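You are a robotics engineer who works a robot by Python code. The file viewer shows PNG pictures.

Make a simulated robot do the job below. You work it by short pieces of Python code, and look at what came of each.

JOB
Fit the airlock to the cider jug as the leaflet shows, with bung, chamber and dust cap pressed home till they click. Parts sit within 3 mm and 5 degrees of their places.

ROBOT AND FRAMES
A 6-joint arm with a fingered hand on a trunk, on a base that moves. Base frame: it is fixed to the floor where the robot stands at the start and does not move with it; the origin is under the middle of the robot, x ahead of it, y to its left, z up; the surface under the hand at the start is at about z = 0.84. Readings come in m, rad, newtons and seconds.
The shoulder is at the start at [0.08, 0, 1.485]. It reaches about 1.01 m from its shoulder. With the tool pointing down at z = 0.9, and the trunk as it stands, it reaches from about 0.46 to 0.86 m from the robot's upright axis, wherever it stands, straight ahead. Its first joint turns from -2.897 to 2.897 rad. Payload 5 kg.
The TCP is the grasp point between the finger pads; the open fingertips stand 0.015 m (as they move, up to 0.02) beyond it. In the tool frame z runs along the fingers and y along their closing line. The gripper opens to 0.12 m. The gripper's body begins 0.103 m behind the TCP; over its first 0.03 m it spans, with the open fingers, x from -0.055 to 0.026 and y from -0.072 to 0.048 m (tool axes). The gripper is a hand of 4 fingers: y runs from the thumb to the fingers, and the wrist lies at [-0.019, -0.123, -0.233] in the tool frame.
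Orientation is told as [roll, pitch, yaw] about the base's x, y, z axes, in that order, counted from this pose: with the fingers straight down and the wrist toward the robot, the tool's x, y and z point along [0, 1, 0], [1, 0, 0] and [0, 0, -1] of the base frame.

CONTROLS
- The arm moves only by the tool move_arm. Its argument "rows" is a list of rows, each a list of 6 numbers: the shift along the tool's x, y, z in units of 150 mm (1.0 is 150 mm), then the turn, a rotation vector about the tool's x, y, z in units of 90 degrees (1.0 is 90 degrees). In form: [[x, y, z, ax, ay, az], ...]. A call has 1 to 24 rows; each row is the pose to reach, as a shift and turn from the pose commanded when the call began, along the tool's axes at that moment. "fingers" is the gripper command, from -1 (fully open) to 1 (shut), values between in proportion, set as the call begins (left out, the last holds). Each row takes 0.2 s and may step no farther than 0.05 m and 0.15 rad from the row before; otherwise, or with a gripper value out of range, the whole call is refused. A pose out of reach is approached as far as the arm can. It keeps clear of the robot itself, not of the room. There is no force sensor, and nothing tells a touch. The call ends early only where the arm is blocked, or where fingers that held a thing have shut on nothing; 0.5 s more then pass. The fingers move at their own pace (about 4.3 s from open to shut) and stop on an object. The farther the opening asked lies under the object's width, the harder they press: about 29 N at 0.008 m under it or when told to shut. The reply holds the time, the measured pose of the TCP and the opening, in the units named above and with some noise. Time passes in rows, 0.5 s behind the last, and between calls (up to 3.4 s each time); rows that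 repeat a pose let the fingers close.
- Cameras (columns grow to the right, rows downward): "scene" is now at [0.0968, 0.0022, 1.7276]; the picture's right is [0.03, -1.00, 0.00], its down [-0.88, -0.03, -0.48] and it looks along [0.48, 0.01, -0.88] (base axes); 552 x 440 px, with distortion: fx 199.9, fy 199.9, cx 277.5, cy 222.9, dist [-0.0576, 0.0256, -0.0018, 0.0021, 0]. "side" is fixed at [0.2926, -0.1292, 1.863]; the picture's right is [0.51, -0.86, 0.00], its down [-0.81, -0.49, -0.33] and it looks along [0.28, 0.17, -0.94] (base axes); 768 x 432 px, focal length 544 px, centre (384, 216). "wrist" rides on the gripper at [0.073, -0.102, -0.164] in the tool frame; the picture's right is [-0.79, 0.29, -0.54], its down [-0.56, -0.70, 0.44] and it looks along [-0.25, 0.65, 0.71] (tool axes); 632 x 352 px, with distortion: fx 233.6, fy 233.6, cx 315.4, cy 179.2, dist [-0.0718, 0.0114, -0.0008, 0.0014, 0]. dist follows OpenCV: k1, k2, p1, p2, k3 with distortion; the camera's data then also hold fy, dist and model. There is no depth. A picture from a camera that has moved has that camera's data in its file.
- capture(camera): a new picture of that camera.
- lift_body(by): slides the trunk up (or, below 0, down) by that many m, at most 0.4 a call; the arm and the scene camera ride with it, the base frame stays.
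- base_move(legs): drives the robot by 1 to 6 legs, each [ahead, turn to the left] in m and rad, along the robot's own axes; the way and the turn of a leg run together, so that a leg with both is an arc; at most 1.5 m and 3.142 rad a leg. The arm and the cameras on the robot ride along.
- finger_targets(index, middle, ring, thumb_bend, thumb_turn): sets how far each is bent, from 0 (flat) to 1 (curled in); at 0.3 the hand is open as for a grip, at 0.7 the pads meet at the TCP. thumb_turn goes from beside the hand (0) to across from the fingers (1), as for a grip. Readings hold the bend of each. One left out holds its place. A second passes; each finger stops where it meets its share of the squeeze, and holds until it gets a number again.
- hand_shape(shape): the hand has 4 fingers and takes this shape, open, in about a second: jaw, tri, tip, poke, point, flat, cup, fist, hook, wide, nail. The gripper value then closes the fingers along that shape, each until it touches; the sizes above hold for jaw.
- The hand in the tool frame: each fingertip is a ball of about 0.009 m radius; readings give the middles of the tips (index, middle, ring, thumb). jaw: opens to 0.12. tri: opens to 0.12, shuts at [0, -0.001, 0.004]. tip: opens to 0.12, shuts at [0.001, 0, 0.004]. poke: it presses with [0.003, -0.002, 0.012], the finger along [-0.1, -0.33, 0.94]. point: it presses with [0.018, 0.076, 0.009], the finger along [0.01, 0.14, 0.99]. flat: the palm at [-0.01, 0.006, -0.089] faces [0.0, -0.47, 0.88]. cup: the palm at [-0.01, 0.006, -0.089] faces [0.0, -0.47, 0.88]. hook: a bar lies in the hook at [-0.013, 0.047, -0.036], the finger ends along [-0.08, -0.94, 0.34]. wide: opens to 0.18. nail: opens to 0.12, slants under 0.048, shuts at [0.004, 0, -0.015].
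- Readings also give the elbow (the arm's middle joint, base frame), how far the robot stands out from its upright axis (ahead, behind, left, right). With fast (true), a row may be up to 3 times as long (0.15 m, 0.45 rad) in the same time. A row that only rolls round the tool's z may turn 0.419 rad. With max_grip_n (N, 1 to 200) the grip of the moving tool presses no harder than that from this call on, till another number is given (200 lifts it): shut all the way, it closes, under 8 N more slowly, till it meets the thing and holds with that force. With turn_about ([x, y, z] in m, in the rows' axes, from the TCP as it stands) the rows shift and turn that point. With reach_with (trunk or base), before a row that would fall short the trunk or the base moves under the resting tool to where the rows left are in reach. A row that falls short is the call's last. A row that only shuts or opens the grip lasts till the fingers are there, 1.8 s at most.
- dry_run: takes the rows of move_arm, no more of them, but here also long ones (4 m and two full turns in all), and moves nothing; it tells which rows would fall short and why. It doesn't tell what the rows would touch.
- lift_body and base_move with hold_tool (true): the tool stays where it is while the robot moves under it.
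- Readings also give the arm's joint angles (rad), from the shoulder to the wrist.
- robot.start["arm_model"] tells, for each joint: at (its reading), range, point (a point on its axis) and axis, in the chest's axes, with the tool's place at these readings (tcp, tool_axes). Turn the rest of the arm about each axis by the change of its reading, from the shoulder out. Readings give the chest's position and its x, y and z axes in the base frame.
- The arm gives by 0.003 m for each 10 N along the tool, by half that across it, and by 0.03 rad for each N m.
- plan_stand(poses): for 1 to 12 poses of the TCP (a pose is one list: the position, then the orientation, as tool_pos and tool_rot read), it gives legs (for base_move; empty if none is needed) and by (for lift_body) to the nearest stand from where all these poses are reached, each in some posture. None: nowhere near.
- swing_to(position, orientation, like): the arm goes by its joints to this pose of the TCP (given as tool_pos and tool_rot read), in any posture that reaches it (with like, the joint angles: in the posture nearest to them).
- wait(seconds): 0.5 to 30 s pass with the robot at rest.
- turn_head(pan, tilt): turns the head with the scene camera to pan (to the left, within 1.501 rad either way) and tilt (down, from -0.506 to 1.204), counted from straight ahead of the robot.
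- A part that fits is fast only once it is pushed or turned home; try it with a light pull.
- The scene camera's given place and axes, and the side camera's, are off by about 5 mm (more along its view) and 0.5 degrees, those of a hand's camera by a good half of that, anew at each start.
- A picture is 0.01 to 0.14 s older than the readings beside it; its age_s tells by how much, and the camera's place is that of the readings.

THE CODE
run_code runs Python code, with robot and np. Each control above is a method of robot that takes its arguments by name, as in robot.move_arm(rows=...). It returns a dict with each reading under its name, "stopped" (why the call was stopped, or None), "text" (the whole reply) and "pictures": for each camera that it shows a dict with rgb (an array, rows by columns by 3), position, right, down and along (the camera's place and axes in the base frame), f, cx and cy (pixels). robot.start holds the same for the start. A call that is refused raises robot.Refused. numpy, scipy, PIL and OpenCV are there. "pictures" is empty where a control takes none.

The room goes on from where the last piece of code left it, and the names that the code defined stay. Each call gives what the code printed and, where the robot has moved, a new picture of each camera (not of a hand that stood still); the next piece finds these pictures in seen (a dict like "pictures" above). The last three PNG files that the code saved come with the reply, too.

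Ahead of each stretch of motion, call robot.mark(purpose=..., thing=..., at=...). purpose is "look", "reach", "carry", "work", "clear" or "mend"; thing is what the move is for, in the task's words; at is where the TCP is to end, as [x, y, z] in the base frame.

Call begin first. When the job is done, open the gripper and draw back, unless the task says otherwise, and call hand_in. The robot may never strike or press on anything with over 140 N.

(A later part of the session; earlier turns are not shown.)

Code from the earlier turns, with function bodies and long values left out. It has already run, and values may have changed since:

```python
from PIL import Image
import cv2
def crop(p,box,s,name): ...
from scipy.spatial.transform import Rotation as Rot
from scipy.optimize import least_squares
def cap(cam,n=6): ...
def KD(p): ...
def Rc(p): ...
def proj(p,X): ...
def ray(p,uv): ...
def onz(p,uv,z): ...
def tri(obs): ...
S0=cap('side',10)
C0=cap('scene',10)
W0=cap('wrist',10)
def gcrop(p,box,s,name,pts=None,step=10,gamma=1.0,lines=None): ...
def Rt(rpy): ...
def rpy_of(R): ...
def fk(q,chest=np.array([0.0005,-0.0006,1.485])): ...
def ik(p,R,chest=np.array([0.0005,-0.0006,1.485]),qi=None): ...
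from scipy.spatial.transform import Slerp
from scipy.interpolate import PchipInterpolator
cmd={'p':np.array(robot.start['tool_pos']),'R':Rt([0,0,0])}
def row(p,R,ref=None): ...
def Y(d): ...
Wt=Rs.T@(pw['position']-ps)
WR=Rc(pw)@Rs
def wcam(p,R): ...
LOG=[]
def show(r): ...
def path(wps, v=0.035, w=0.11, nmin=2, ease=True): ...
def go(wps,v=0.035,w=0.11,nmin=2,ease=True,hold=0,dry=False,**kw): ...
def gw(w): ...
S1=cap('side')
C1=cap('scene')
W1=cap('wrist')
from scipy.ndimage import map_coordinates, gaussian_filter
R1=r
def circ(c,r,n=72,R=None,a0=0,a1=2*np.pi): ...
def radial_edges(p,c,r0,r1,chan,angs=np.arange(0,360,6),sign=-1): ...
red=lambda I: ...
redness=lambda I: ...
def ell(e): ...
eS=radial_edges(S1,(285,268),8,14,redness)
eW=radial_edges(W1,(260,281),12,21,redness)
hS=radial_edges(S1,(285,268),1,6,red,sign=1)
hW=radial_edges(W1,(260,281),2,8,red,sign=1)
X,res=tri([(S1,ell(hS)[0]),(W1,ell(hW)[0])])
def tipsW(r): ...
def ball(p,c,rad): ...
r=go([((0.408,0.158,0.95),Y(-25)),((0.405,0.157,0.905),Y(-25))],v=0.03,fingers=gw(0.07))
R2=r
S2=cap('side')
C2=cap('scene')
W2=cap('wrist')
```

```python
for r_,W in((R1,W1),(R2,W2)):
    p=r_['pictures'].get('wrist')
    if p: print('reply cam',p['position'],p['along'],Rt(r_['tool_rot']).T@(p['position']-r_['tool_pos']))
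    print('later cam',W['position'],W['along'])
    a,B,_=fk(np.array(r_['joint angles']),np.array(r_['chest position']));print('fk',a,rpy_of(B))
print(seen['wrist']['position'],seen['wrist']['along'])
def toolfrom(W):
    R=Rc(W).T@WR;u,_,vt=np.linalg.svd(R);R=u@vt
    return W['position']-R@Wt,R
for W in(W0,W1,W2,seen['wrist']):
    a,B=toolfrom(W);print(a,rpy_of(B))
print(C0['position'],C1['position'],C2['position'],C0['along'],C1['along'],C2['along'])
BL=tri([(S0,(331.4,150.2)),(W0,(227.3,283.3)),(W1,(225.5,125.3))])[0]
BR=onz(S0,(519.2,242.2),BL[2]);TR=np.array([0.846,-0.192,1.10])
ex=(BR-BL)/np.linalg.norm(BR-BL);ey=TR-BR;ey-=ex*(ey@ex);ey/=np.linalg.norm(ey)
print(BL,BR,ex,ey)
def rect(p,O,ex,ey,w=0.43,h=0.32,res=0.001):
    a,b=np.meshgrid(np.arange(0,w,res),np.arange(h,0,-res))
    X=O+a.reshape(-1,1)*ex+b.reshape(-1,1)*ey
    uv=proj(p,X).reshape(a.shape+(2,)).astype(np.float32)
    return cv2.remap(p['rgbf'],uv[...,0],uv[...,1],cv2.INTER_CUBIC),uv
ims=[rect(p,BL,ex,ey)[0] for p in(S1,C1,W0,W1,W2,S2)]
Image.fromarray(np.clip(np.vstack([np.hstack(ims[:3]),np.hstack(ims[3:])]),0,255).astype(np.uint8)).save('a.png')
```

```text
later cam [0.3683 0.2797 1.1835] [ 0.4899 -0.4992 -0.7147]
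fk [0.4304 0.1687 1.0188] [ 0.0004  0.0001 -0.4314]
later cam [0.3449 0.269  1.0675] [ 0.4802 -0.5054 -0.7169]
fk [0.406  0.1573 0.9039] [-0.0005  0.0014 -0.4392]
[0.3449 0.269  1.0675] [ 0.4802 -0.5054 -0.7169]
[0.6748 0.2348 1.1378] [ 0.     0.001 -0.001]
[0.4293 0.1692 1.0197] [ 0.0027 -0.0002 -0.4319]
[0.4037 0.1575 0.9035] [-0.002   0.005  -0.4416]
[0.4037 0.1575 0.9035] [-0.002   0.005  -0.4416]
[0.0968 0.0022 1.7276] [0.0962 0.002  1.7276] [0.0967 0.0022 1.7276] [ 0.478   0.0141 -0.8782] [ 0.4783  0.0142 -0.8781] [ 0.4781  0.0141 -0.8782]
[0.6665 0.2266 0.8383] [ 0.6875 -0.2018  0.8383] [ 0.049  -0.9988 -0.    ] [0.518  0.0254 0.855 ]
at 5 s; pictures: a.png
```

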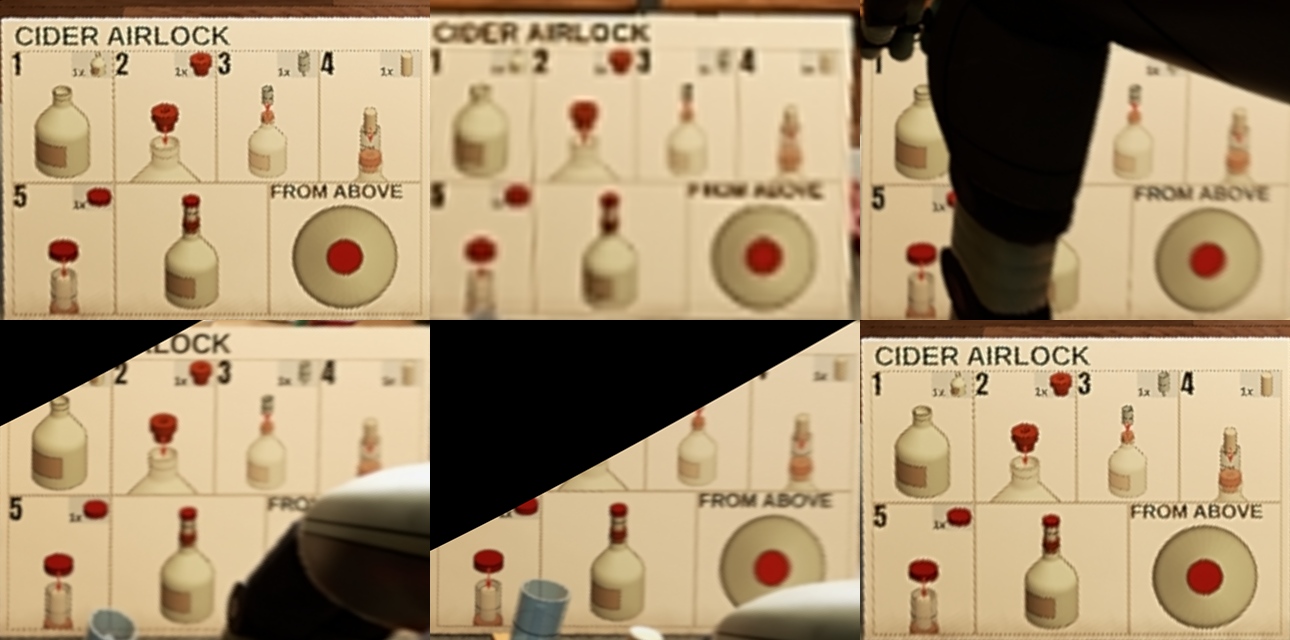

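```python
def gray(I): return (I@np.array([0.3,0.5,0.2])).astype(np.float32)
LP={'O':BL,'ex':ex,'ey':ey}
Sref=dict(S1);Sref['rgbf']=(S1['rgbf']+S2['rgbf'])/2
REF,REFuv=rect(Sref,BL,ex,ey)
LF=[(40,36),(110,36),(160,36),(210,36),(22,64),(115,64),(202,64),(310,64),(402,66),(62,100),(55,158),(165,118),(165,160),(267,112),(265,160),(370,125),(370,160),(22,198),(96,198),(64,252),(64,294),(191,212),(182,284),(290,193),(335,193),(380,193),(345,257),(305,275),(385,275),(345,215)]
def match_leaf(p,hw=18,sr=12,thr=0.85,blur=1.2):
    im,uv=rect(p,BL,ex,ey);G=gray(im);Rg=gaussian_filter(gray(REF),blur);out={}
    G=np.pad(G,sr+4,mode='edge')
    for i,(x,y) in enumerate(LF):
        T=Rg[y-hw:y+hw+1,x-hw:x+hw+1]
        Wn=G[y-hw+4:y+hw+2*sr+5,x-hw+4:x+hw+2*sr+5]
        m=cv2.matchTemplate(Wn,T,cv2.TM_CCOEFF_NORMED);_,mx,_,(a,b)=cv2.minMaxLoc(m)
        if mx<thr or a in(0,2*sr) or b in(0,2*sr): continue
        dx=a-sr+0.5*(m[b,a-1]-m[b,a+1])/(m[b,a-1]-2*mx+m[b,a+1]);dy=b-sr+0.5*(m[b-1,a]-m[b+1,a])/(m[b-1,a]-2*mx+m[b+1,a])
        X=BL+(x+dx)*0.001*ex+(0.32-(y+dy)*0.001)*ey
        out[f'L{i}']=proj(p,X)[0]
    return out
V={'S':S1,'C':C1,'W0':W0,'W1':W1,'W2':W2}
OBS={}
for k,p in V.items():
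    OBS[k]=match_leaf(p,blur={'S':0.01,'C':2.0}.get(k,1.2),thr=0.88);print(k,len(OBS[k]))
def centre(p,c,r0,r1,chan,sign=-1,z=None,angs=np.arange(0,360,6)):
    for _ in range(2):
        e=radial_edges(p,c,r0,r1,chan,sign=sign,angs=angs);c=ell(e)[0]
    return np.array(c),e
lum=lambda I:I.mean(2)
E={}
def add(k,name,c,r0,r1,chan,sign=-1):
    OBS[k][name],E[k,name]=centre(V[k],c,r0,r1,chan,sign);print(k,name,OBS[k][name])
add('S','bung',(285,268),1,6,red,1);add('W1','bung',(260,281),2,8,red,1);add('W2','bung',(293.5,236.5),3,9,red,1)
add('S','cap',(313.2,140.6),7,13,red);add('W0','cap',(205.2,274.2),9,17,red);add('W1','cap',(201,116.5),7,17,red);add('W2','cap',(210.5,43),6,21,red)
add('S','float',(387.4,202),3,9,lum);add('W2','float',(351,107),2,9,lum);add('C','float',(267.5,212.9),1,4,lum)
a=gcrop(W2,(180,15,380,140),7,'a.png',pts=np.r_[E['W2','cap'],E['W2','float']],gamma=0.8)
a=gcrop(S1,(295,125,405,220),12,'b.png',pts=np.r_[E['S','cap'],E['S','float']],gamma=0.8,step=5)
a=gcrop(C2,(195,165,305,255),12,'c.png',gamma=0.8,step=5)
```

```text
S 30
C 23
W0 15
W1 15
W2 10
S bung [284.9017 268.1429]
W1 bung [260.1824 280.7124]
W2 bung [293.6443 236.6047]
S cap [313.1295 140.2086]
W0 cap [205.125  274.2318]
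W1 cap [201.4721 116.241 ]
W2 cap [211.1308  42.1162]
S float [387.5883 202.2617]
W2 float [351.3697 106.9088]
C float [267.4898 213.1116]
at 5 s; pictures: a.png, b.png, c.png
```

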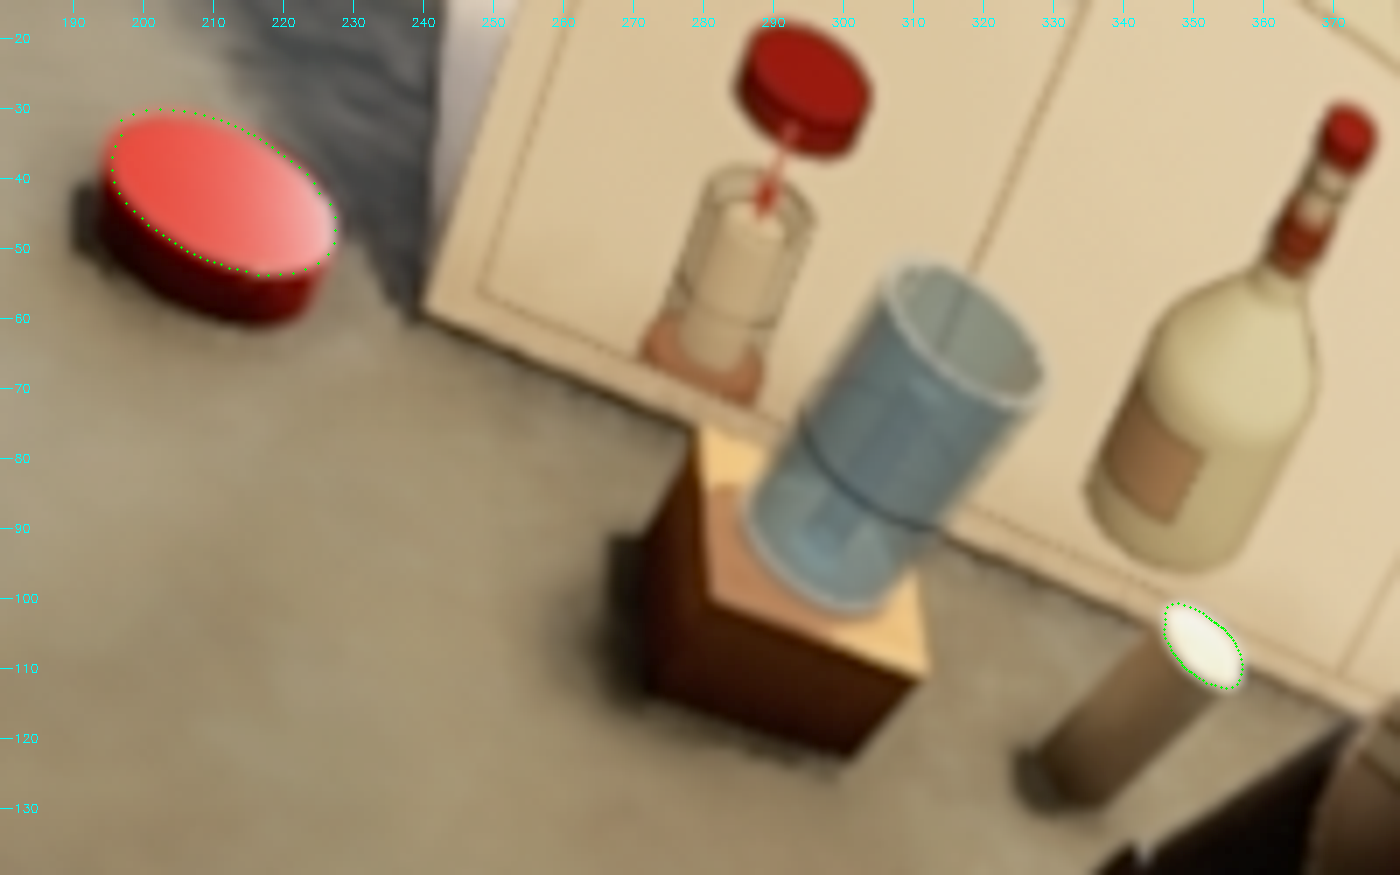

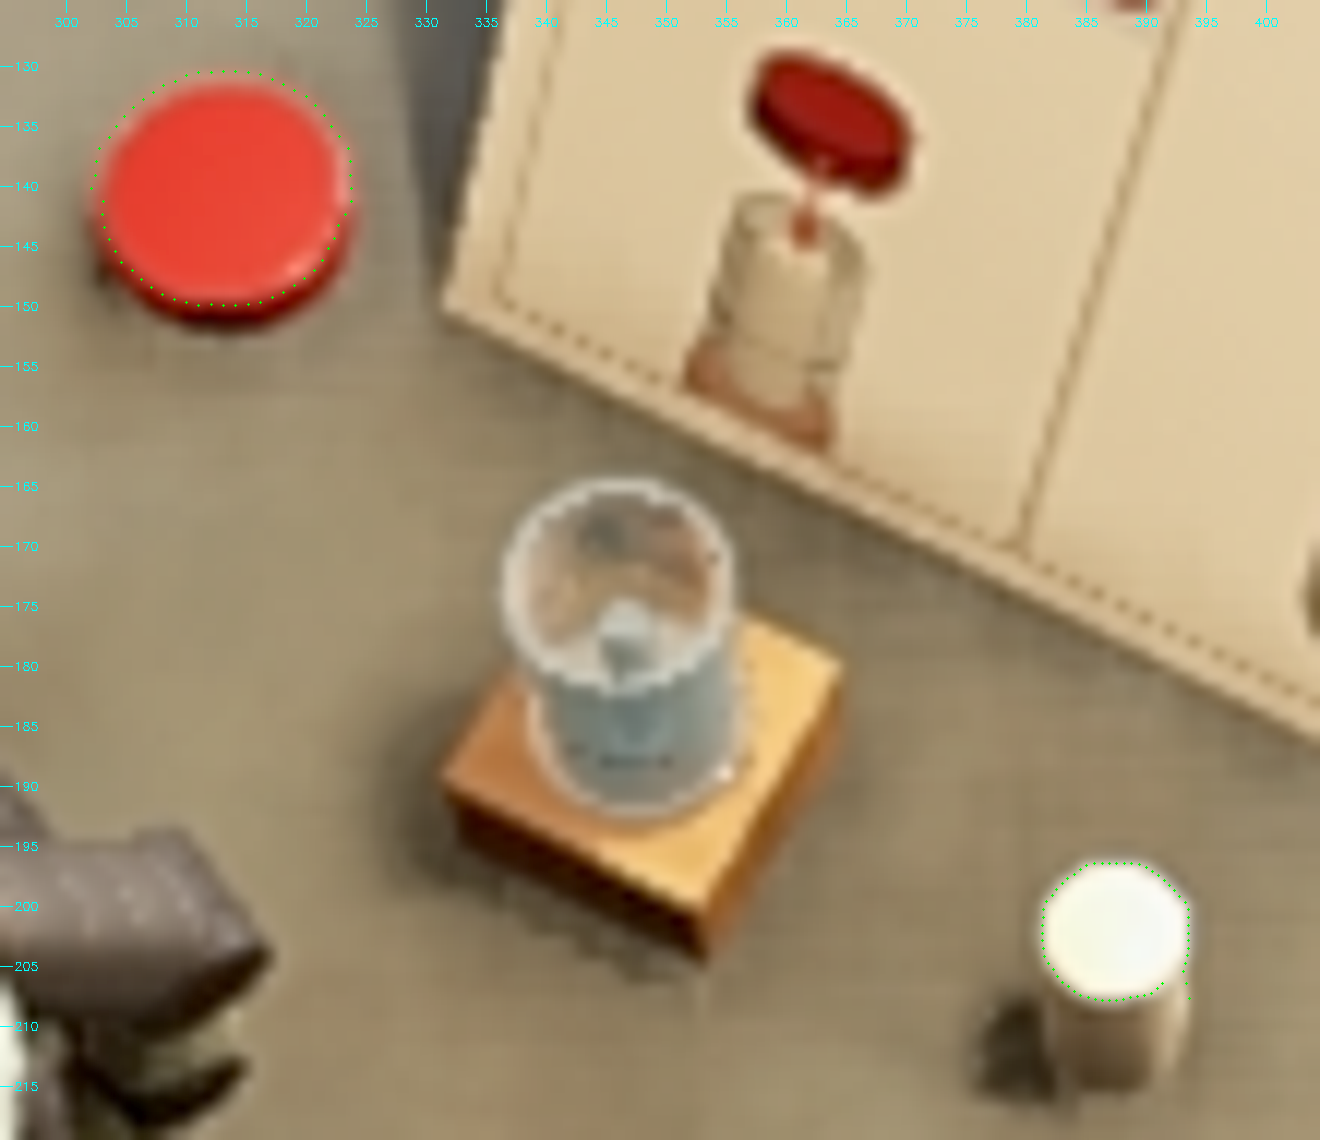

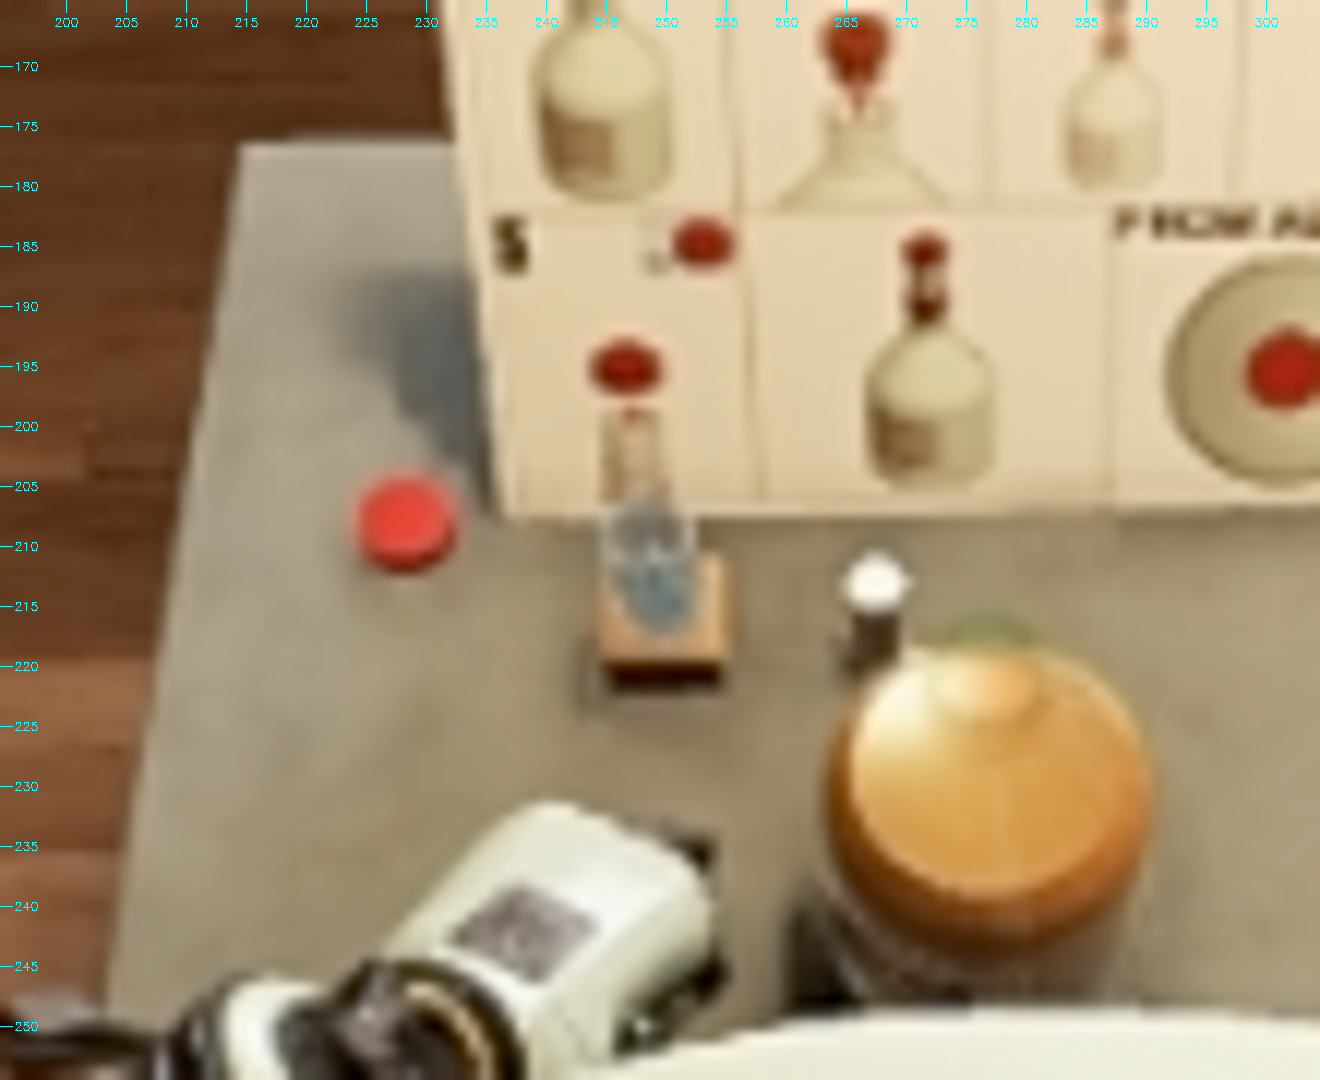

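```python
man={'cap':dict(S=(313.2,140.6),W0=(205.2,274.2),W1=(201.2,116.6),W2=(210.7,42.6),C=(228.2,207.6)),
'cham':dict(S=(346.0,173.2),W0=(268.7,339.0),W1=(284.2,136.6),W2=(317.4,62.4),C=(248.5,208.8)),
'bNL':dict(S=(331.2,189.2),W0=(235.8,347.0),W1=(257.3,164.0),W2=(280.8,100.0)),
'bNR':dict(S=(353.2,200.2),W1=(283.8,169.3),W2=(312.4,111.2)),
'bFL':dict(W0=(248.7,314.5),W1=(257.4,140.3),W2=(279.0,75.3)),
'bNRb':dict(S=(353.3,205.0),W1=(276.0,176.5),W2=(301.3,123.2)),
'lBL':dict(S=(331.3,150.2),W0=(227.2,283.3),W1=(225.4,125.3),W2=(239.8,59.0),C=(236.3,207.6))}
for n,d in man.items():
    for k,uv in d.items(): OBS[k][n]=np.array(uv)
def edge_near(p,pts,nrm,chan,half=4,sign=0):
    I=chan(p['rgbf']);rr=np.arange(-half,half+.01,0.1);out=[];st=[]
    for c,n in zip(pts,nrm):
        g=np.gradient(gaussian_filter(map_coordinates(I,[c[1]+rr*n[1],c[0]+rr*n[0]],order=3,mode='nearest'),3))
        g=np.abs(g) if sign==0 else g*sign
        i=np.argmax(g);lo=max(0,i-10);hi=min(len(rr),i+11);w=np.clip(g[lo:hi]-0.4*g[i],0,None)+1e-9
        out.append(c+n*(rr[lo:hi]*w).sum()/w.sum());st.append(g[i]*10)
    return np.array(out),np.array(st)
grn=lambda I:I[...,1]
def line_edge(p,a,b,n=8):
    A=onz(p,a,0.84);B=onz(p,b,0.84);uv=proj(p,np.linspace(A,B,n));t=np.gradient(uv,axis=0);t/=np.linalg.norm(t,axis=1)[:,None]
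    return edge_near(p,uv,np.c_[-t[:,1],t[:,0]],grn)[0]
LO={('S','left'):line_edge(S2,(322,52),(205,228)),('S','near'):line_edge(S2,(300,315),(490,424)),
('W0','left'):line_edge(W0,(212,163),(80,342)),('W1','left'):line_edge(W1,(160,31),(54,335)),('W1','near'):line_edge(W1,(60,347),(330,313)),
('W2','left'):line_edge(W2,(126,8),(5,250)),('W2','near'):line_edge(W2,(10,321),(200,308)),('C','left'):line_edge(C2,(214,180),(203.5,247)),('C','near'):line_edge(C2,(360,265),(452,262))}
for (k,n),e in LO.items():
    Q=np.array([onz(V[k],x,0.84) for x in e])[:,:2];Q0=Q-Q.mean(0);u,s,vt=np.linalg.svd(Q0);print(k,n,Q.mean(0),vt[0],(Q0@vt[1]*1000).round(1))
TIP=[(W1,tipsW(R1)[0],(314.6,180.6)),(W1,tipsW(R1)[1],(332.4,193.4)),(W2,tipsW(R2)[0],(313.0,184.9)),(W2,tipsW(R2)[1],(331.4,197.7))]
TIPK=['W1','W1','W2','W2']
def corr(p,d,e=None):
    c=dict(p);M=Rc(p);u,_,vt=np.linalg.svd(M);M=u@vt
    pos=p['position']+M.T@d[:3];M=Rot.from_rotvec(d[3:6]).as_matrix()@M
    if e is not None: pos=pos+e[:3];M=M@Rot.from_rotvec(e[3:]).as_matrix().T
    c['position']=pos;c['right'],c['down'],c['along']=M;return c
def BA(sp=0.0005,sr=0.002,tipw=1.5,verbose=True):
    names=sorted({n for k in OBS for n in OBS[k]});names=[n for n in names if sum(n in OBS[k] for k in OBS)>=2]
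    X0=np.array([tri([(V[k],OBS[k][n]) for k in OBS if n in OBS[k]])[0] for n in names])
    Wk=[k for k in V if k[0]=='W'];isL=np.array([n[0]=='L' for n in names])
    n0=np.cross(ex,ey)
    x0=np.r_[np.zeros(18+6*len(Wk)),0,0,0,0.84,0.37,0,0.37,0,X0.ravel()];o=18+6*len(Wk)
    def cams(x):
        c={'S':corr(V['S'],x[6:12]),'C':corr(V['C'],x[12:18])}
        for i,k in enumerate(Wk): c[k]=corr(V[k],x[:6],x[18+6*i:24+6*i])
        return c
    II={k:[i for i,n in enumerate(names) if n in OBS[k]] for k in V}
    UV={k:np.array([OBS[k][names[i]] for i in II[k]]) for k in V}
    SG={k:np.array([0.15 if names[i][0]=='L' or names[i] in('bung','float') else 0.35 for i in II[k]])[:,None] for k in V}
    def f(x,parts=False):
        c=cams(x);X=x[o+8:].reshape(-1,3);res={}
        for k in V:
            if len(II[k]): res[k]=((proj(c[k],X[II[k]])-UV[k])/SG[k]).ravel()
        D=X[isL]-BL;res['plane']=(D@n0-x[o]-x[o+1]*(D@ex)-x[o+2]*(D@ey))/0.0001
        zt=x[o+3];l=[]
        for (k,n),e in LO.items():
            K,Dd=KD(c[k]);nn=cv2.undistortPoints(e[:,None,:],K,Dd)[:,0];d=np.c_[nn,np.ones(len(nn))]@Rc(c[k])
            if n=='left': A=np.array([0.6,x[o+4],zt]);t=np.array([1,x[o+5],0])
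            else: A=np.array([x[o+6],0,zt]);t=np.array([x[o+7],1,0])
            m=np.cross(A-c[k]['position'],t);m/=np.linalg.norm(m);l.append(d@m*c[k]['f']/0.6)
        res['lines']=np.concatenate(l)
        res['tab']=np.array([(X[names.index('bNRb'),2]-zt)/0.0005,(x[o+5]+x[o+7])/0.0003,(zt-0.84)/0.004])
        res['tips']=np.concatenate([(proj(corr(W,x[:6]),T)[0]-uv)/tipw for W,T,uv in TIP])
        res['prior']=np.r_[x[:6]/np.r_[[0.003]*3,[0.005]*3],x[6:12]/np.r_[.005,.005,.008,[0.009]*3],x[12:18]/np.r_[.005,.005,.008,[0.009]*3],x[18:o]/np.tile([sp]*3+[sr]*3,len(Wk))]
        return res if parts else np.concatenate(list(res.values()))
    s=least_squares(f,x0,loss='soft_l1',f_scale=2,x_scale=0.001);x=s.x
    cov=np.linalg.inv(s.jac.T@s.jac);sd=np.sqrt(np.diag(cov))
    X=dict(zip(names,x[o+8:].reshape(-1,3)));SD=dict(zip(names,sd[o+8:].reshape(-1,3)))
    if verbose:
        print({k:round(float(np.sqrt((v**2).mean())),2) for k,v in f(x,True).items()})
        print('wrist',x[:6],sd[:6]);print('side',x[6:12]);print('scene',x[12:18]);print(dict(zip(Wk,x[18:o].reshape(-1,6))));print('table',x[o+3:o+8],sd[o+3])
        print('tips',f(x,True)['tips']*tipw)
        for n in names:
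            if n[0]!='L': print(n,X[n],SD[n])
    return x,cams(x),X
xb,CAM,XP=BA()
```

```text
S left [0.626  0.3624] [-0.9986 -0.0526] [ 0.  -0.   0.1 -0.2  0.1 -0.  -0.   0.1]
S near [ 0.3567 -0.1089] [ 0.0046 -1.    ] [ 1.6 -0.1 -0.6 -3.2  5.4 -5.5 -0.1  2.4]
W0 left [0.6864 0.3755] [-0.9988 -0.0499] [-0.2 -0.5 -0.   0.8  0.6 -0.2 -0.2 -0.2]
W1 left [0.6033 0.3719] [-0.9986 -0.0521] [ 0.4  0.  -0.1 -0.2 -0.6 -0.   0.3  0.2]
W1 near [0.3508 0.1911] [ 0.0535 -0.9986] [-0.1 -0.1  0.9 -0.8  0.2 -0.2  0.3 -0.1]
W2 left [0.5314 0.3691] [-0.9985 -0.0545] [ 0.3  0.  -0.3 -0.3 -0.3  0.3  0.   0.1]
W2 near [0.3458 0.2886] [ 0.0477 -0.9989] [ 0.1  0.  -0.   0.   0.1 -0.3 -0.6  0.7]
C left [0.644  0.3793] [-0.9985 -0.0555] [ 0.1 -0.7 -0.3  1.1 -0.1  0.4  0.  -0.5]
C near [ 0.3855 -0.5869] [ 0.0531 -0.9986] [ 0.  -0.   0.3 -0.4 -0.   0.5 -0.5  0.2]
{'S': 0.47, 'C': 0.51, 'W0': 0.89, 'W1': 0.41, 'W2': 0.63, 'plane': 0.12, 'lines': 2.62, 'tab': 0.49, 'tips': 0.52, 'prior': 0.58}
wrist [0.0035 0.0013 0.0014 0.0035 0.0013 0.0024] [0.0009 0.0008 0.0022 0.002  0.0029 0.0025]
side [ 0.0022  0.0001  0.0027 -0.0022  0.0076  0.0027]
scene [-0.0015  0.0013  0.0069 -0.004  -0.0076 -0.001 ]
{'W0': array([ 0.0003,  0.    , -0.0004,  0.0021, -0.0008,  0.0015]), 'W1': array([ 0.0001, -0.0001,  0.0005,  0.0002,  0.0001, -0.0008]), 'W2': array([-0.0004,  0.0001, -0.    , -0.0017,  0.0023, -0.0006])}
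table [ 0.8412  0.3674  0.0494  0.3572 -0.0492] 0.0022536514361093385
tips [-0.5735  1.3141 -0.6563  0.4353  0.6256 -0.5755  0.3915 -1.1493]
bFL [0.6297 0.1739 0.8703] [0.0018 0.0017 0.0023]
bNL [0.5809 0.1715 0.871 ] [0.0016 0.0016 0.0023]
bNR [0.5841 0.1226 0.8709] [0.0017 0.0017 0.0022]
bNRb [0.5844 0.1241 0.8414] [0.0017 0.0018 0.0023]
bung [0.4027 0.1586 0.8727] [0.0014 0.0016 0.0022]
cap [0.6574 0.2681 0.8538] [0.0018 0.0015 0.0024]
cham [0.6055 0.1489 0.9272] [0.0017 0.0016 0.0021]
float [0.6095 0.0596 0.8877] [0.0017 0.0018 0.0021]
lBL [0.6618 0.2262 0.8459] [0.0018 0.0016 0.0024]
at 5 s; pictures: none, as the robot has not moved
```

```python
a,b=proj(CAM['S'],[[0.3572-0.0492*0.08,0.08,0.8412],[0.3572+0.0492*0.28,-0.28,0.8412]]);print(a,b)
LO['S','near']=line_edge(S2,a,b)
xb,CAM,XP=BA()
def cyl(c,ctr,prof): return [proj(c,circ([ctr[0],ctr[1],z],r)) for r,z in prof]
B=XP['bung'];c=CAM['W2']
gcrop(c,(255,205,325,275),14,'a.png',lines=cyl(c,B,[(0.021,B[2]),(0.006,B[2]),(0.021,B[2]-0.014),(0.015,0.841)]),gamma=0.6,step=5)
c=CAM['W2'];Ch=XP['cham'];Fl=XP['float'];Cp=XP['cap']
gcrop(c,(180,15,380,140),7,'b.png',lines=cyl(c,Ch,[(0.018,Ch[2]),(0.018,0.871)])+cyl(c,Fl,[(0.011,Fl[2]),(0.011,0.841)])+cyl(c,Cp,[(0.021,Cp[2]),(0.021,0.841)]),gamma=0.7)
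gcrop(c,(430,70,550,160),11,'c.png',gamma=0.8)
```

```text
[307.3451 315.6144] [482.666  413.2937]
{'S': 0.41, 'C': 0.43, 'W0': 0.88, 'W1': 0.36, 'W2': 0.69, 'plane': 0.12, 'lines': 0.49, 'tab': 0.41, 'tips': 0.52, 'prior': 0.4}
wrist [0.0031 0.0015 0.0016 0.0023 0.     0.0004] [0.0009 0.0008 0.0022 0.0019 0.0029 0.0024]
side [-0.0028 -0.0006  0.0023 -0.0017  0.0034  0.0002]
scene [ 0.0022  0.0005  0.0067 -0.0032 -0.0039  0.0004]
{'W0': array([ 0.0001,  0.    , -0.0001,  0.0009, -0.0002,  0.0012]), 'W1': array([-0.0001, -0.0001,  0.0002,  0.0003, -0.0007, -0.0005]), 'W2': array([-0.0001,  0.    , -0.0001, -0.001 ,  0.0016, -0.0007])}
table [ 0.8424  0.3671  0.0511  0.3588 -0.0512] 0.0022667503147844816
tips [-0.4788  1.3918 -0.5376  0.4881  0.7296 -0.4979  0.5211 -1.0976]
bFL [0.6297 0.174  0.8711] [0.0018 0.0016 0.0023]
bNL [0.5809 0.1717 0.8718] [0.0016 0.0016 0.0023]
bNR [0.5839 0.123  0.8718] [0.0017 0.0017 0.0023]
bNRb [0.5842 0.1245 0.8426] [0.0017 0.0017 0.0023]
bung [0.403  0.1595 0.8738] [0.0013 0.0016 0.0022]
cap [0.6575 0.268  0.8548] [0.0018 0.0015 0.0024]
cham [0.6053 0.1491 0.9279] [0.0017 0.0016 0.0021]
float [0.6091 0.06   0.8885] [0.0017 0.0018 0.0021]
lBL [0.6619 0.2262 0.8469] [0.0018 0.0016 0.0024]
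at 5 s; pictures: a.png, b.png, c.png
```

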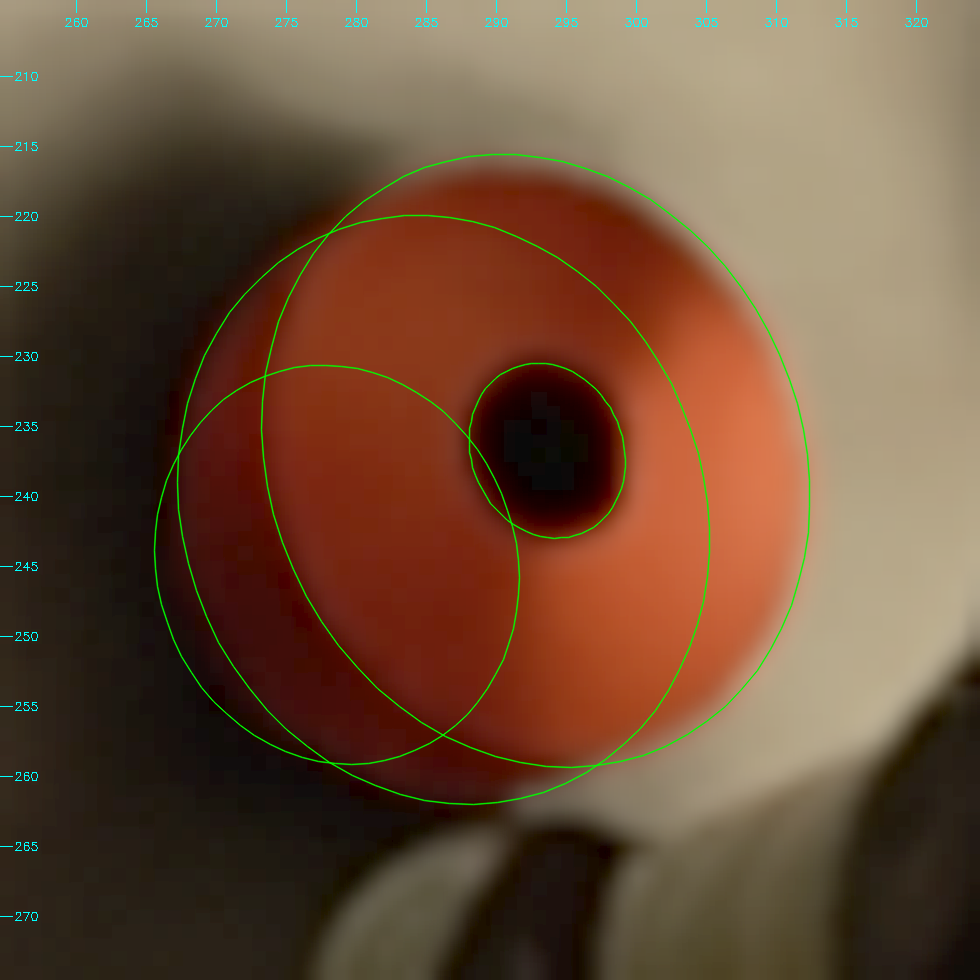

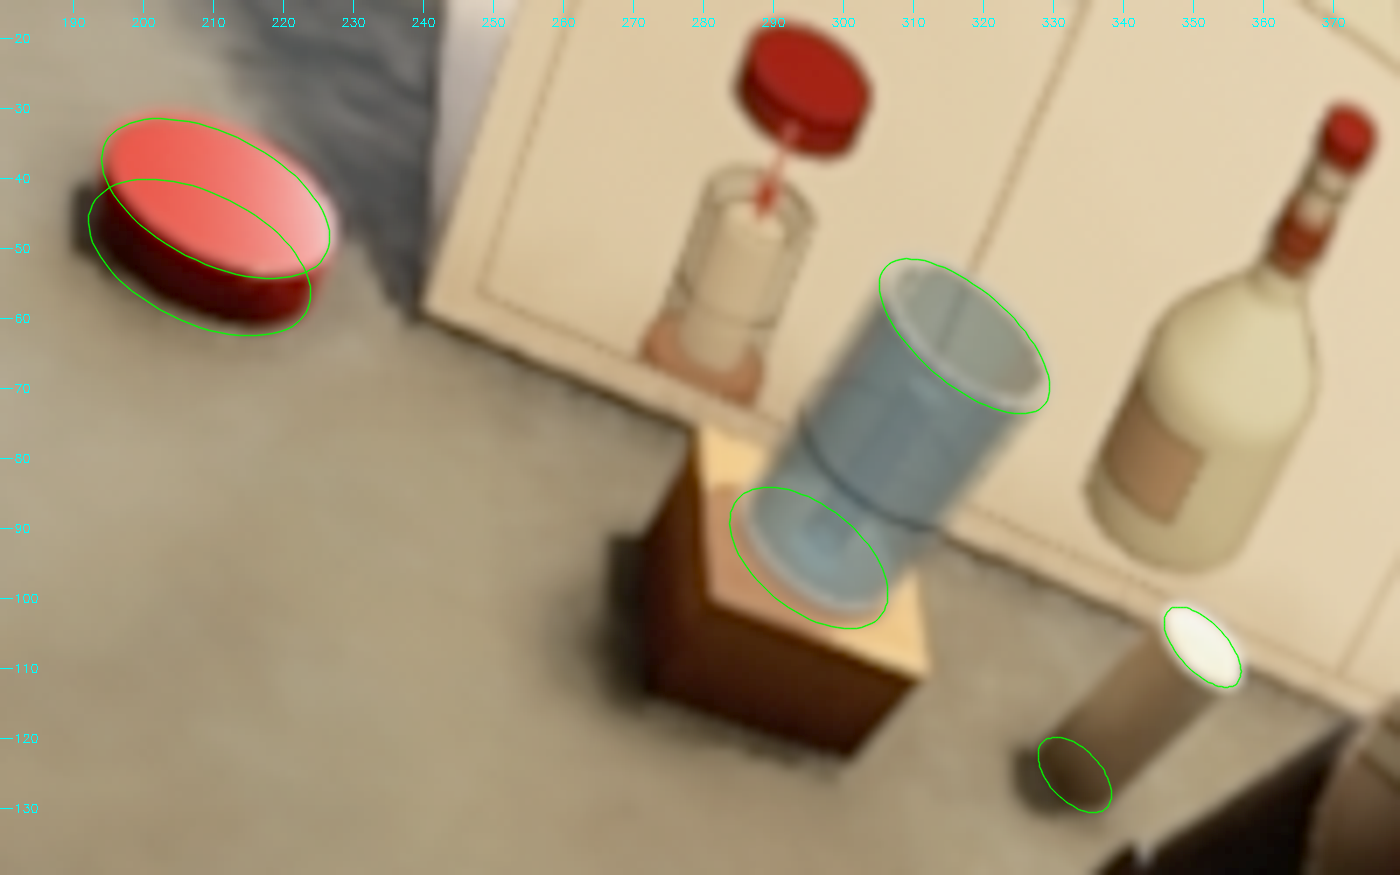

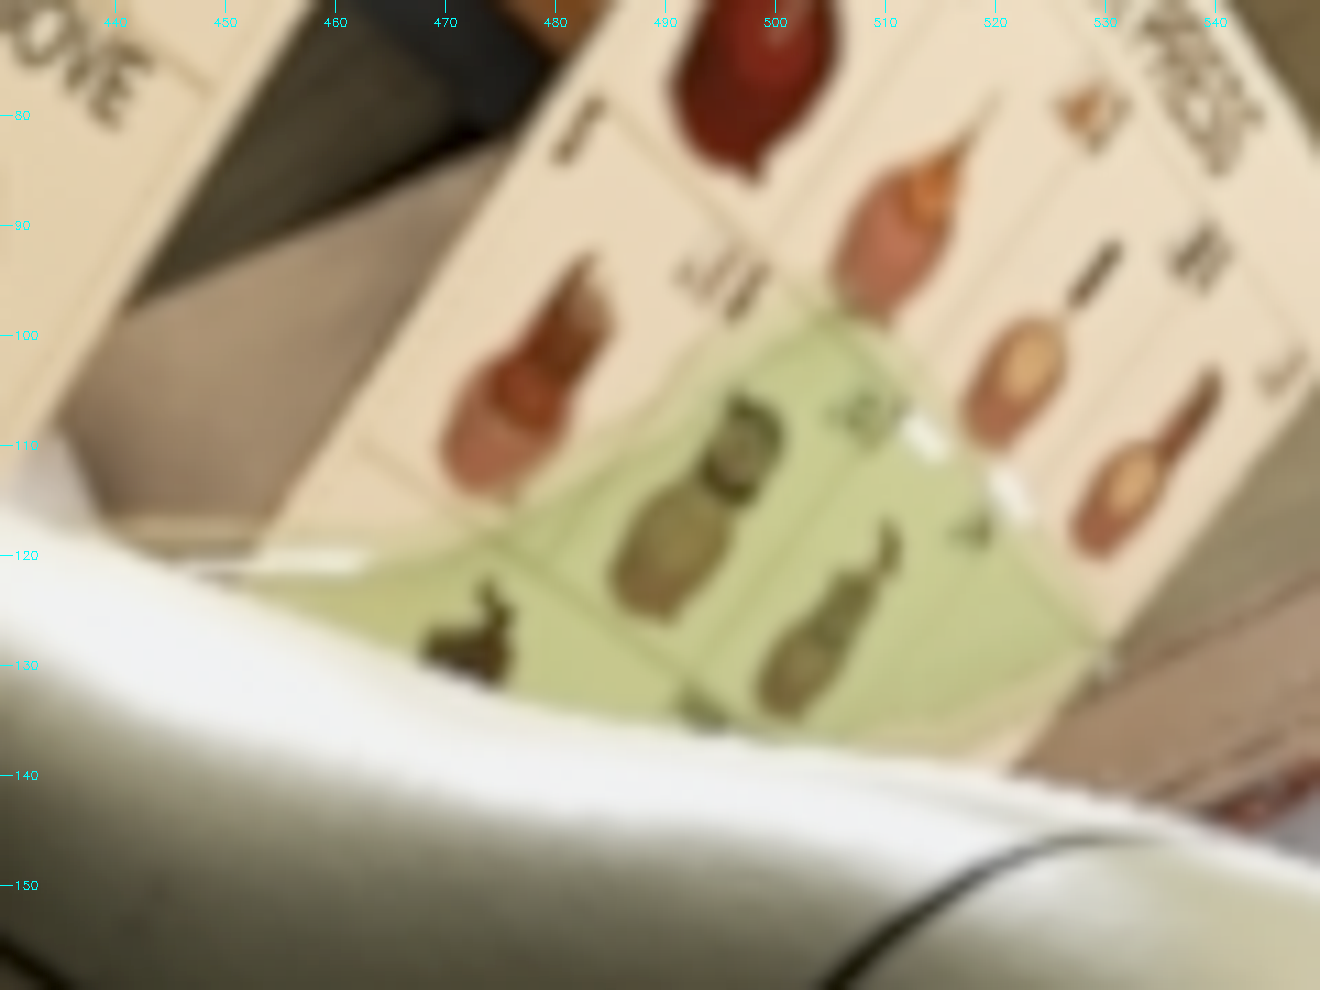

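```python
robot.mark(purpose='reach',thing='bung',at=[0.403,0.159,0.870])
r=go([((0.4028,0.1586,0.870),Y(-25))],v=0.012);R3=r
S3=cap('side');W3=cap('wrist')
print(toolfrom(W3)[0],rpy_of(toolfrom(W3)[1]))
c=corr(W3,xb[:6])
gcrop(c,(250,160,380,310),7,'a.png',lines=[ball(c,t,0.009) for t in tipsW(r)]+cyl(c,B,[(0.021,B[2]),(0.006,B[2])]),gamma=0.6)
gcrop(c,(450,40,590,160),9,'b.png',gamma=0.8)
```

```text
stopped None | pos [0.4014, 0.1595, 0.8695] rot [-0.002, 0.002, -0.44] w 0.0699 | cmd [0.4028 0.1586 0.87  ] [ 0.      0.     -0.4363]
   tips [[0.0104, 0.0442, 0.0052], [-0.0124, 0.0442, 0.0046], [-0.0333, -0.0079, -0.0662], [0.0001, -0.0447, 0.0041]] q [-0.761, -0.243, 0.0, 1.991, -0.595, -1.499, 1.166] chest [0.0008, -0.0007, 1.4843] t 6.0
[0.4009 0.1588 0.8686] [-0.0017  0.0032 -0.4408]
at 6 s; pictures: scene, wrist, side, a.png, b.png
```

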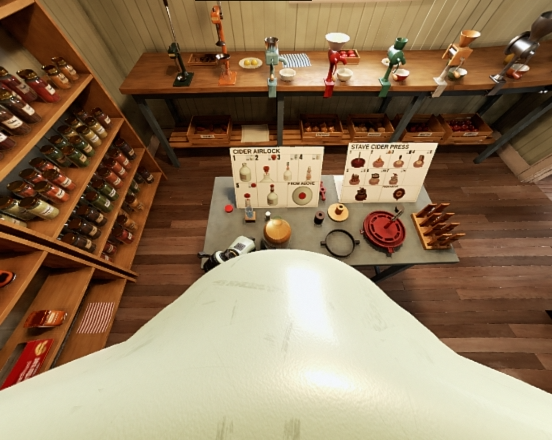

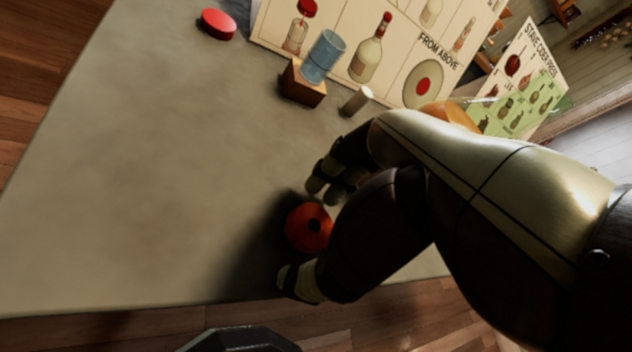

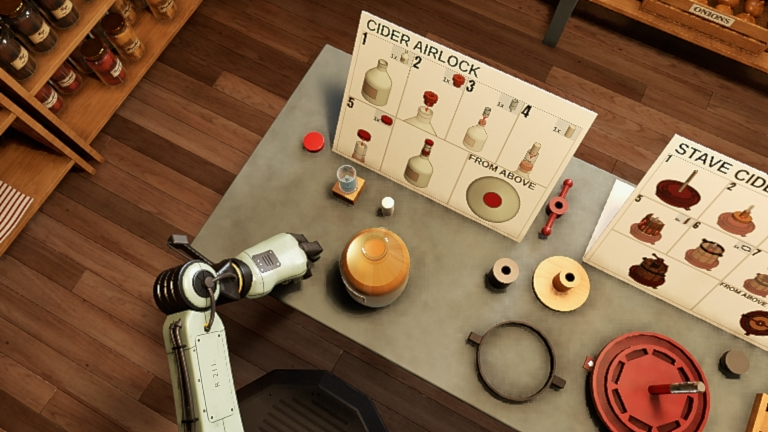

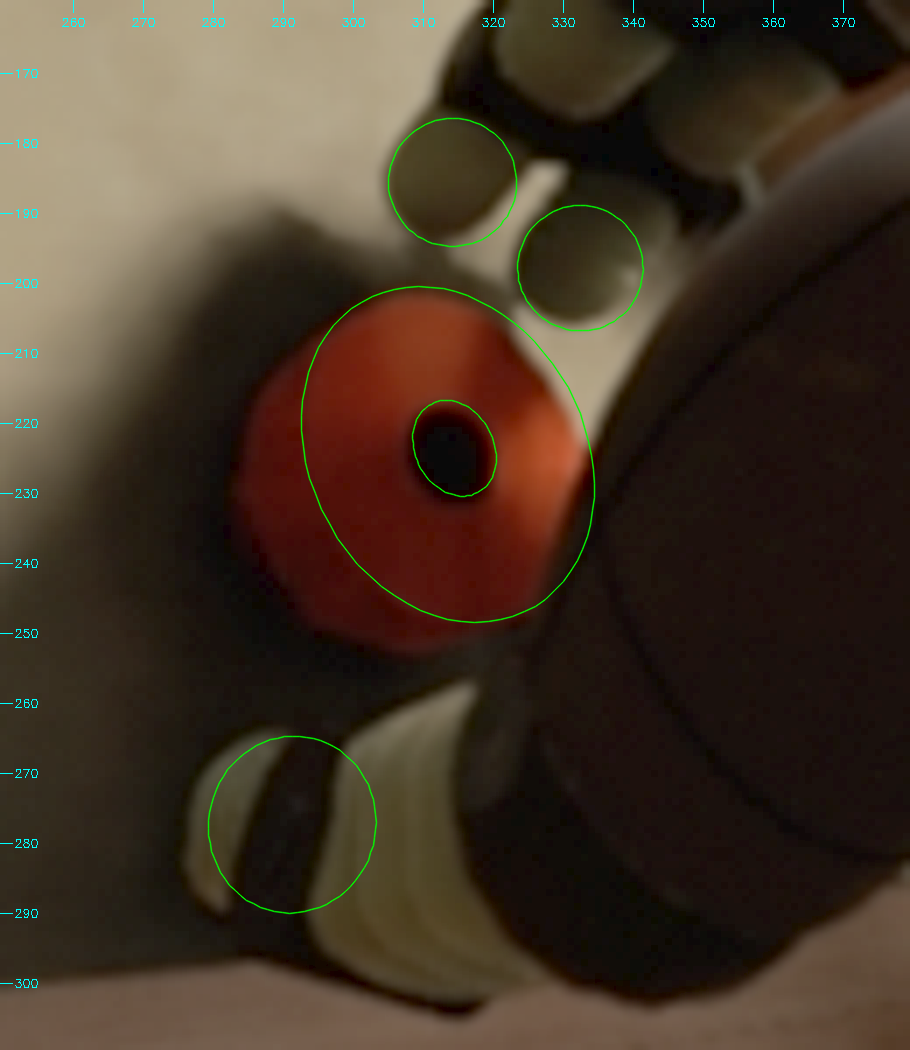

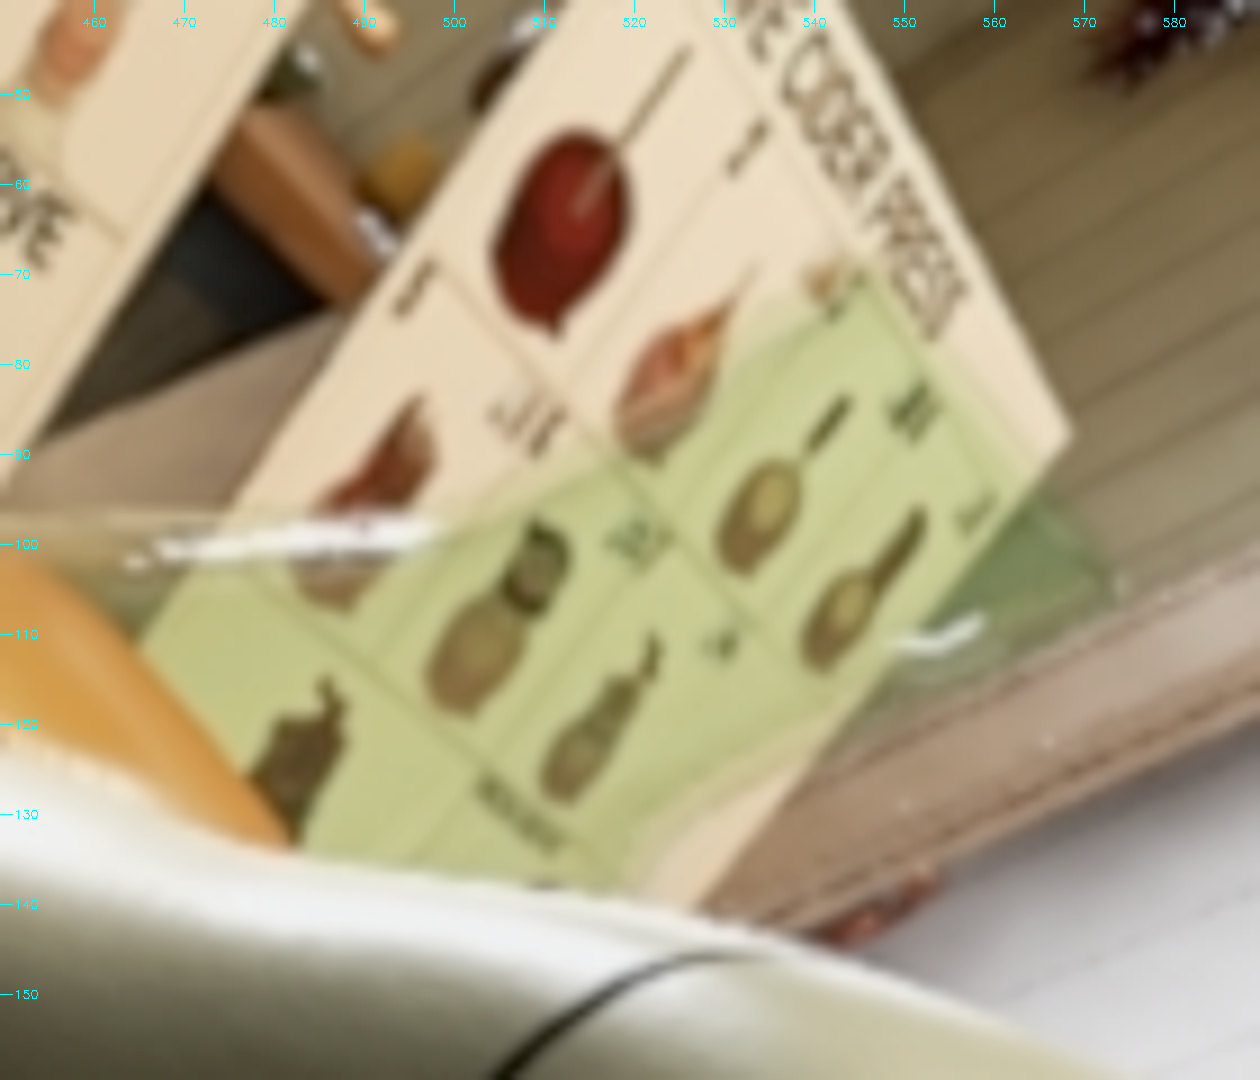

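```python
def addview(k,W,thr=0.88):
    V[k]=W;c=corr(W,xb[:6]);OBS[k]=match_leaf(W,thr=thr)
    o=18+6*len([q for q in CAM if q[0]=='W']);zt,yl,sl,xn,sn=xb[o+3:o+8]
    for n,Pts in(('left',np.array([[x,yl+sl*(x-0.6),zt] for x in np.linspace(0.36,0.84,14)])),('near',np.array([[xn+sn*y,y,zt] for y in np.linspace(0.34,0.0,14)]))):
        uv=proj(c,Pts);t=np.gradient(uv,axis=0);t/=np.linalg.norm(t,axis=1)[:,None]
        ok=(uv[:,0]>8)&(uv[:,0]<265)&(uv[:,1]>8)&(uv[:,1]<344)&((Pts-c['position'])@c['along']>0.5*np.linalg.norm(Pts-c['position'],axis=1))
        if ok.sum()>1:
            e,st=edge_near(c,uv[ok],np.c_[-t[ok,1],t[ok,0]],grn,3)
            if (st>4).sum()>1: LO[k,n]=e[st>4]
    print(k,len(OBS[k]),{n:len(e) for (q,n),e in LO.items() if q==k})
addview('W3',W3)
add('W3','bung',(314,223.7),3,10,red,1);add('W3','float',proj(corr(W3,xb[:6]),XP['float'])[0],2,9,lum)
xb,CAM,XP=BA()
def tint(p,lo=-45,hi=15):
    I=p['rgbf'];d=(I[...,1]-I[...,0])/(I[...,1]+I[...,0]+10)*400;return np.repeat(np.clip((d-lo)/(hi-lo)*255,0,255).astype(np.uint8)[...,None],3,2)
J,res=tri([(CAM['S'],(374.3,244.5)),(CAM['W2'],(517,111.7)),(CAM['W3'],(560,87))]);print(J,res)
prof=[(0.020,J[2]),(0.016,J[2]),(0.020,J[2]-0.012)]
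ims=[]
for k,box in(('W2',(470,80,550,150)),('W3',(505,60,585,130))):
    ims.append(np.hstack([gcrop(tint(CAM[k]),box,9,'t.png'),gcrop(CAM[k],box,9,'t.png',lines=cyl(CAM[k],J,prof))]))
Image.fromarray(np.vstack(ims)).save('a.png')
Sa=dict(CAM['S']);Sa['rgbf']=(S0['rgbf']+S1['rgbf']+S2['rgbf']+S3['rgbf'])/4;Sa['rgb']=Sa['rgbf'].round().astype(np.uint8)
box=(354,224,396,268)
Image.fromarray(np.vstack([np.hstack([gcrop(Sa,box,16,'t.png',step=5),gcrop(tint(Sa,-110,-15),box,16,'t.png',step=5)]),np.hstack([gcrop(Sa,box,16,'t.png',step=5,lines=cyl(Sa,J,prof)),gcrop(tint(Sa,-110,-15),box,16,'t.png',step=5,lines=cyl(Sa,J,prof))])])).save('b.png')
import os;os.remove('t.png')
```

```text
W3 10 {'left': 5, 'near': 5}
W3 bung [313.9074 224.6819]
W3 float [366.8618  91.1976]
{'S': 0.48, 'C': 0.43, 'W0': 0.81, 'W1': 0.41, 'W2': 1.03, 'W3': 1.32, 'plane': 0.15, 'lines': 0.53, 'tab': 0.34, 'tips': 0.52, 'prior': 0.47}
wrist [0.0033 0.0014 0.0016 0.0029 0.0006 0.0004] [0.0009 0.0008 0.0022 0.0018 0.0027 0.0023]
side [-0.0017 -0.0006  0.0012 -0.0013  0.0041 -0.    ]
scene [ 0.0027  0.0003  0.0058 -0.0027 -0.0038  0.0001]
{'W0': array([ 0.0002,  0.    , -0.0001,  0.0012, -0.0004,  0.0014]), 'W1': array([-0.0002, -0.    ,  0.0001,  0.0003, -0.0003, -0.0005]), 'W2': array([-0.0004,  0.0001, -0.0004, -0.0014,  0.0018, -0.0004]), 'W3': array([ 0.0004, -0.0002,  0.0003,  0.0003, -0.0001, -0.0006])}
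table [ 0.8415  0.3674  0.0512  0.3584 -0.0512] 0.002131837809282902
tips [-0.5107  1.3637 -0.5649  0.4569  0.6959 -0.5246  0.4918 -1.1273]
bFL [0.6298 0.1739 0.8704] [0.0017 0.0016 0.0022]
bNL [0.5809 0.1716 0.8711] [0.0016 0.0015 0.0022]
bNR [0.5839 0.1228 0.8711] [0.0017 0.0016 0.0022]
bNRb [0.5843 0.1243 0.8417] [0.0016 0.0017 0.0021]
bung [0.4026 0.1593 0.8731] [0.0013 0.0016 0.002 ]
cap [0.6576 0.2681 0.854 ] [0.0017 0.0015 0.0023]
cham [0.6054 0.149  0.9273] [0.0016 0.0015 0.002 ]
float [0.6093 0.0598 0.888 ] [0.0016 0.0017 0.002 ]
lBL [0.662  0.2262 0.8461] [0.0018 0.0015 0.0023]
[0.4862 0.0106 1.0479] [array([-0.02, -0.03]), array([0.68, 0.44]), array([-0.78, -0.4 ])]
at 6 s; pictures: a.png, b.png
```

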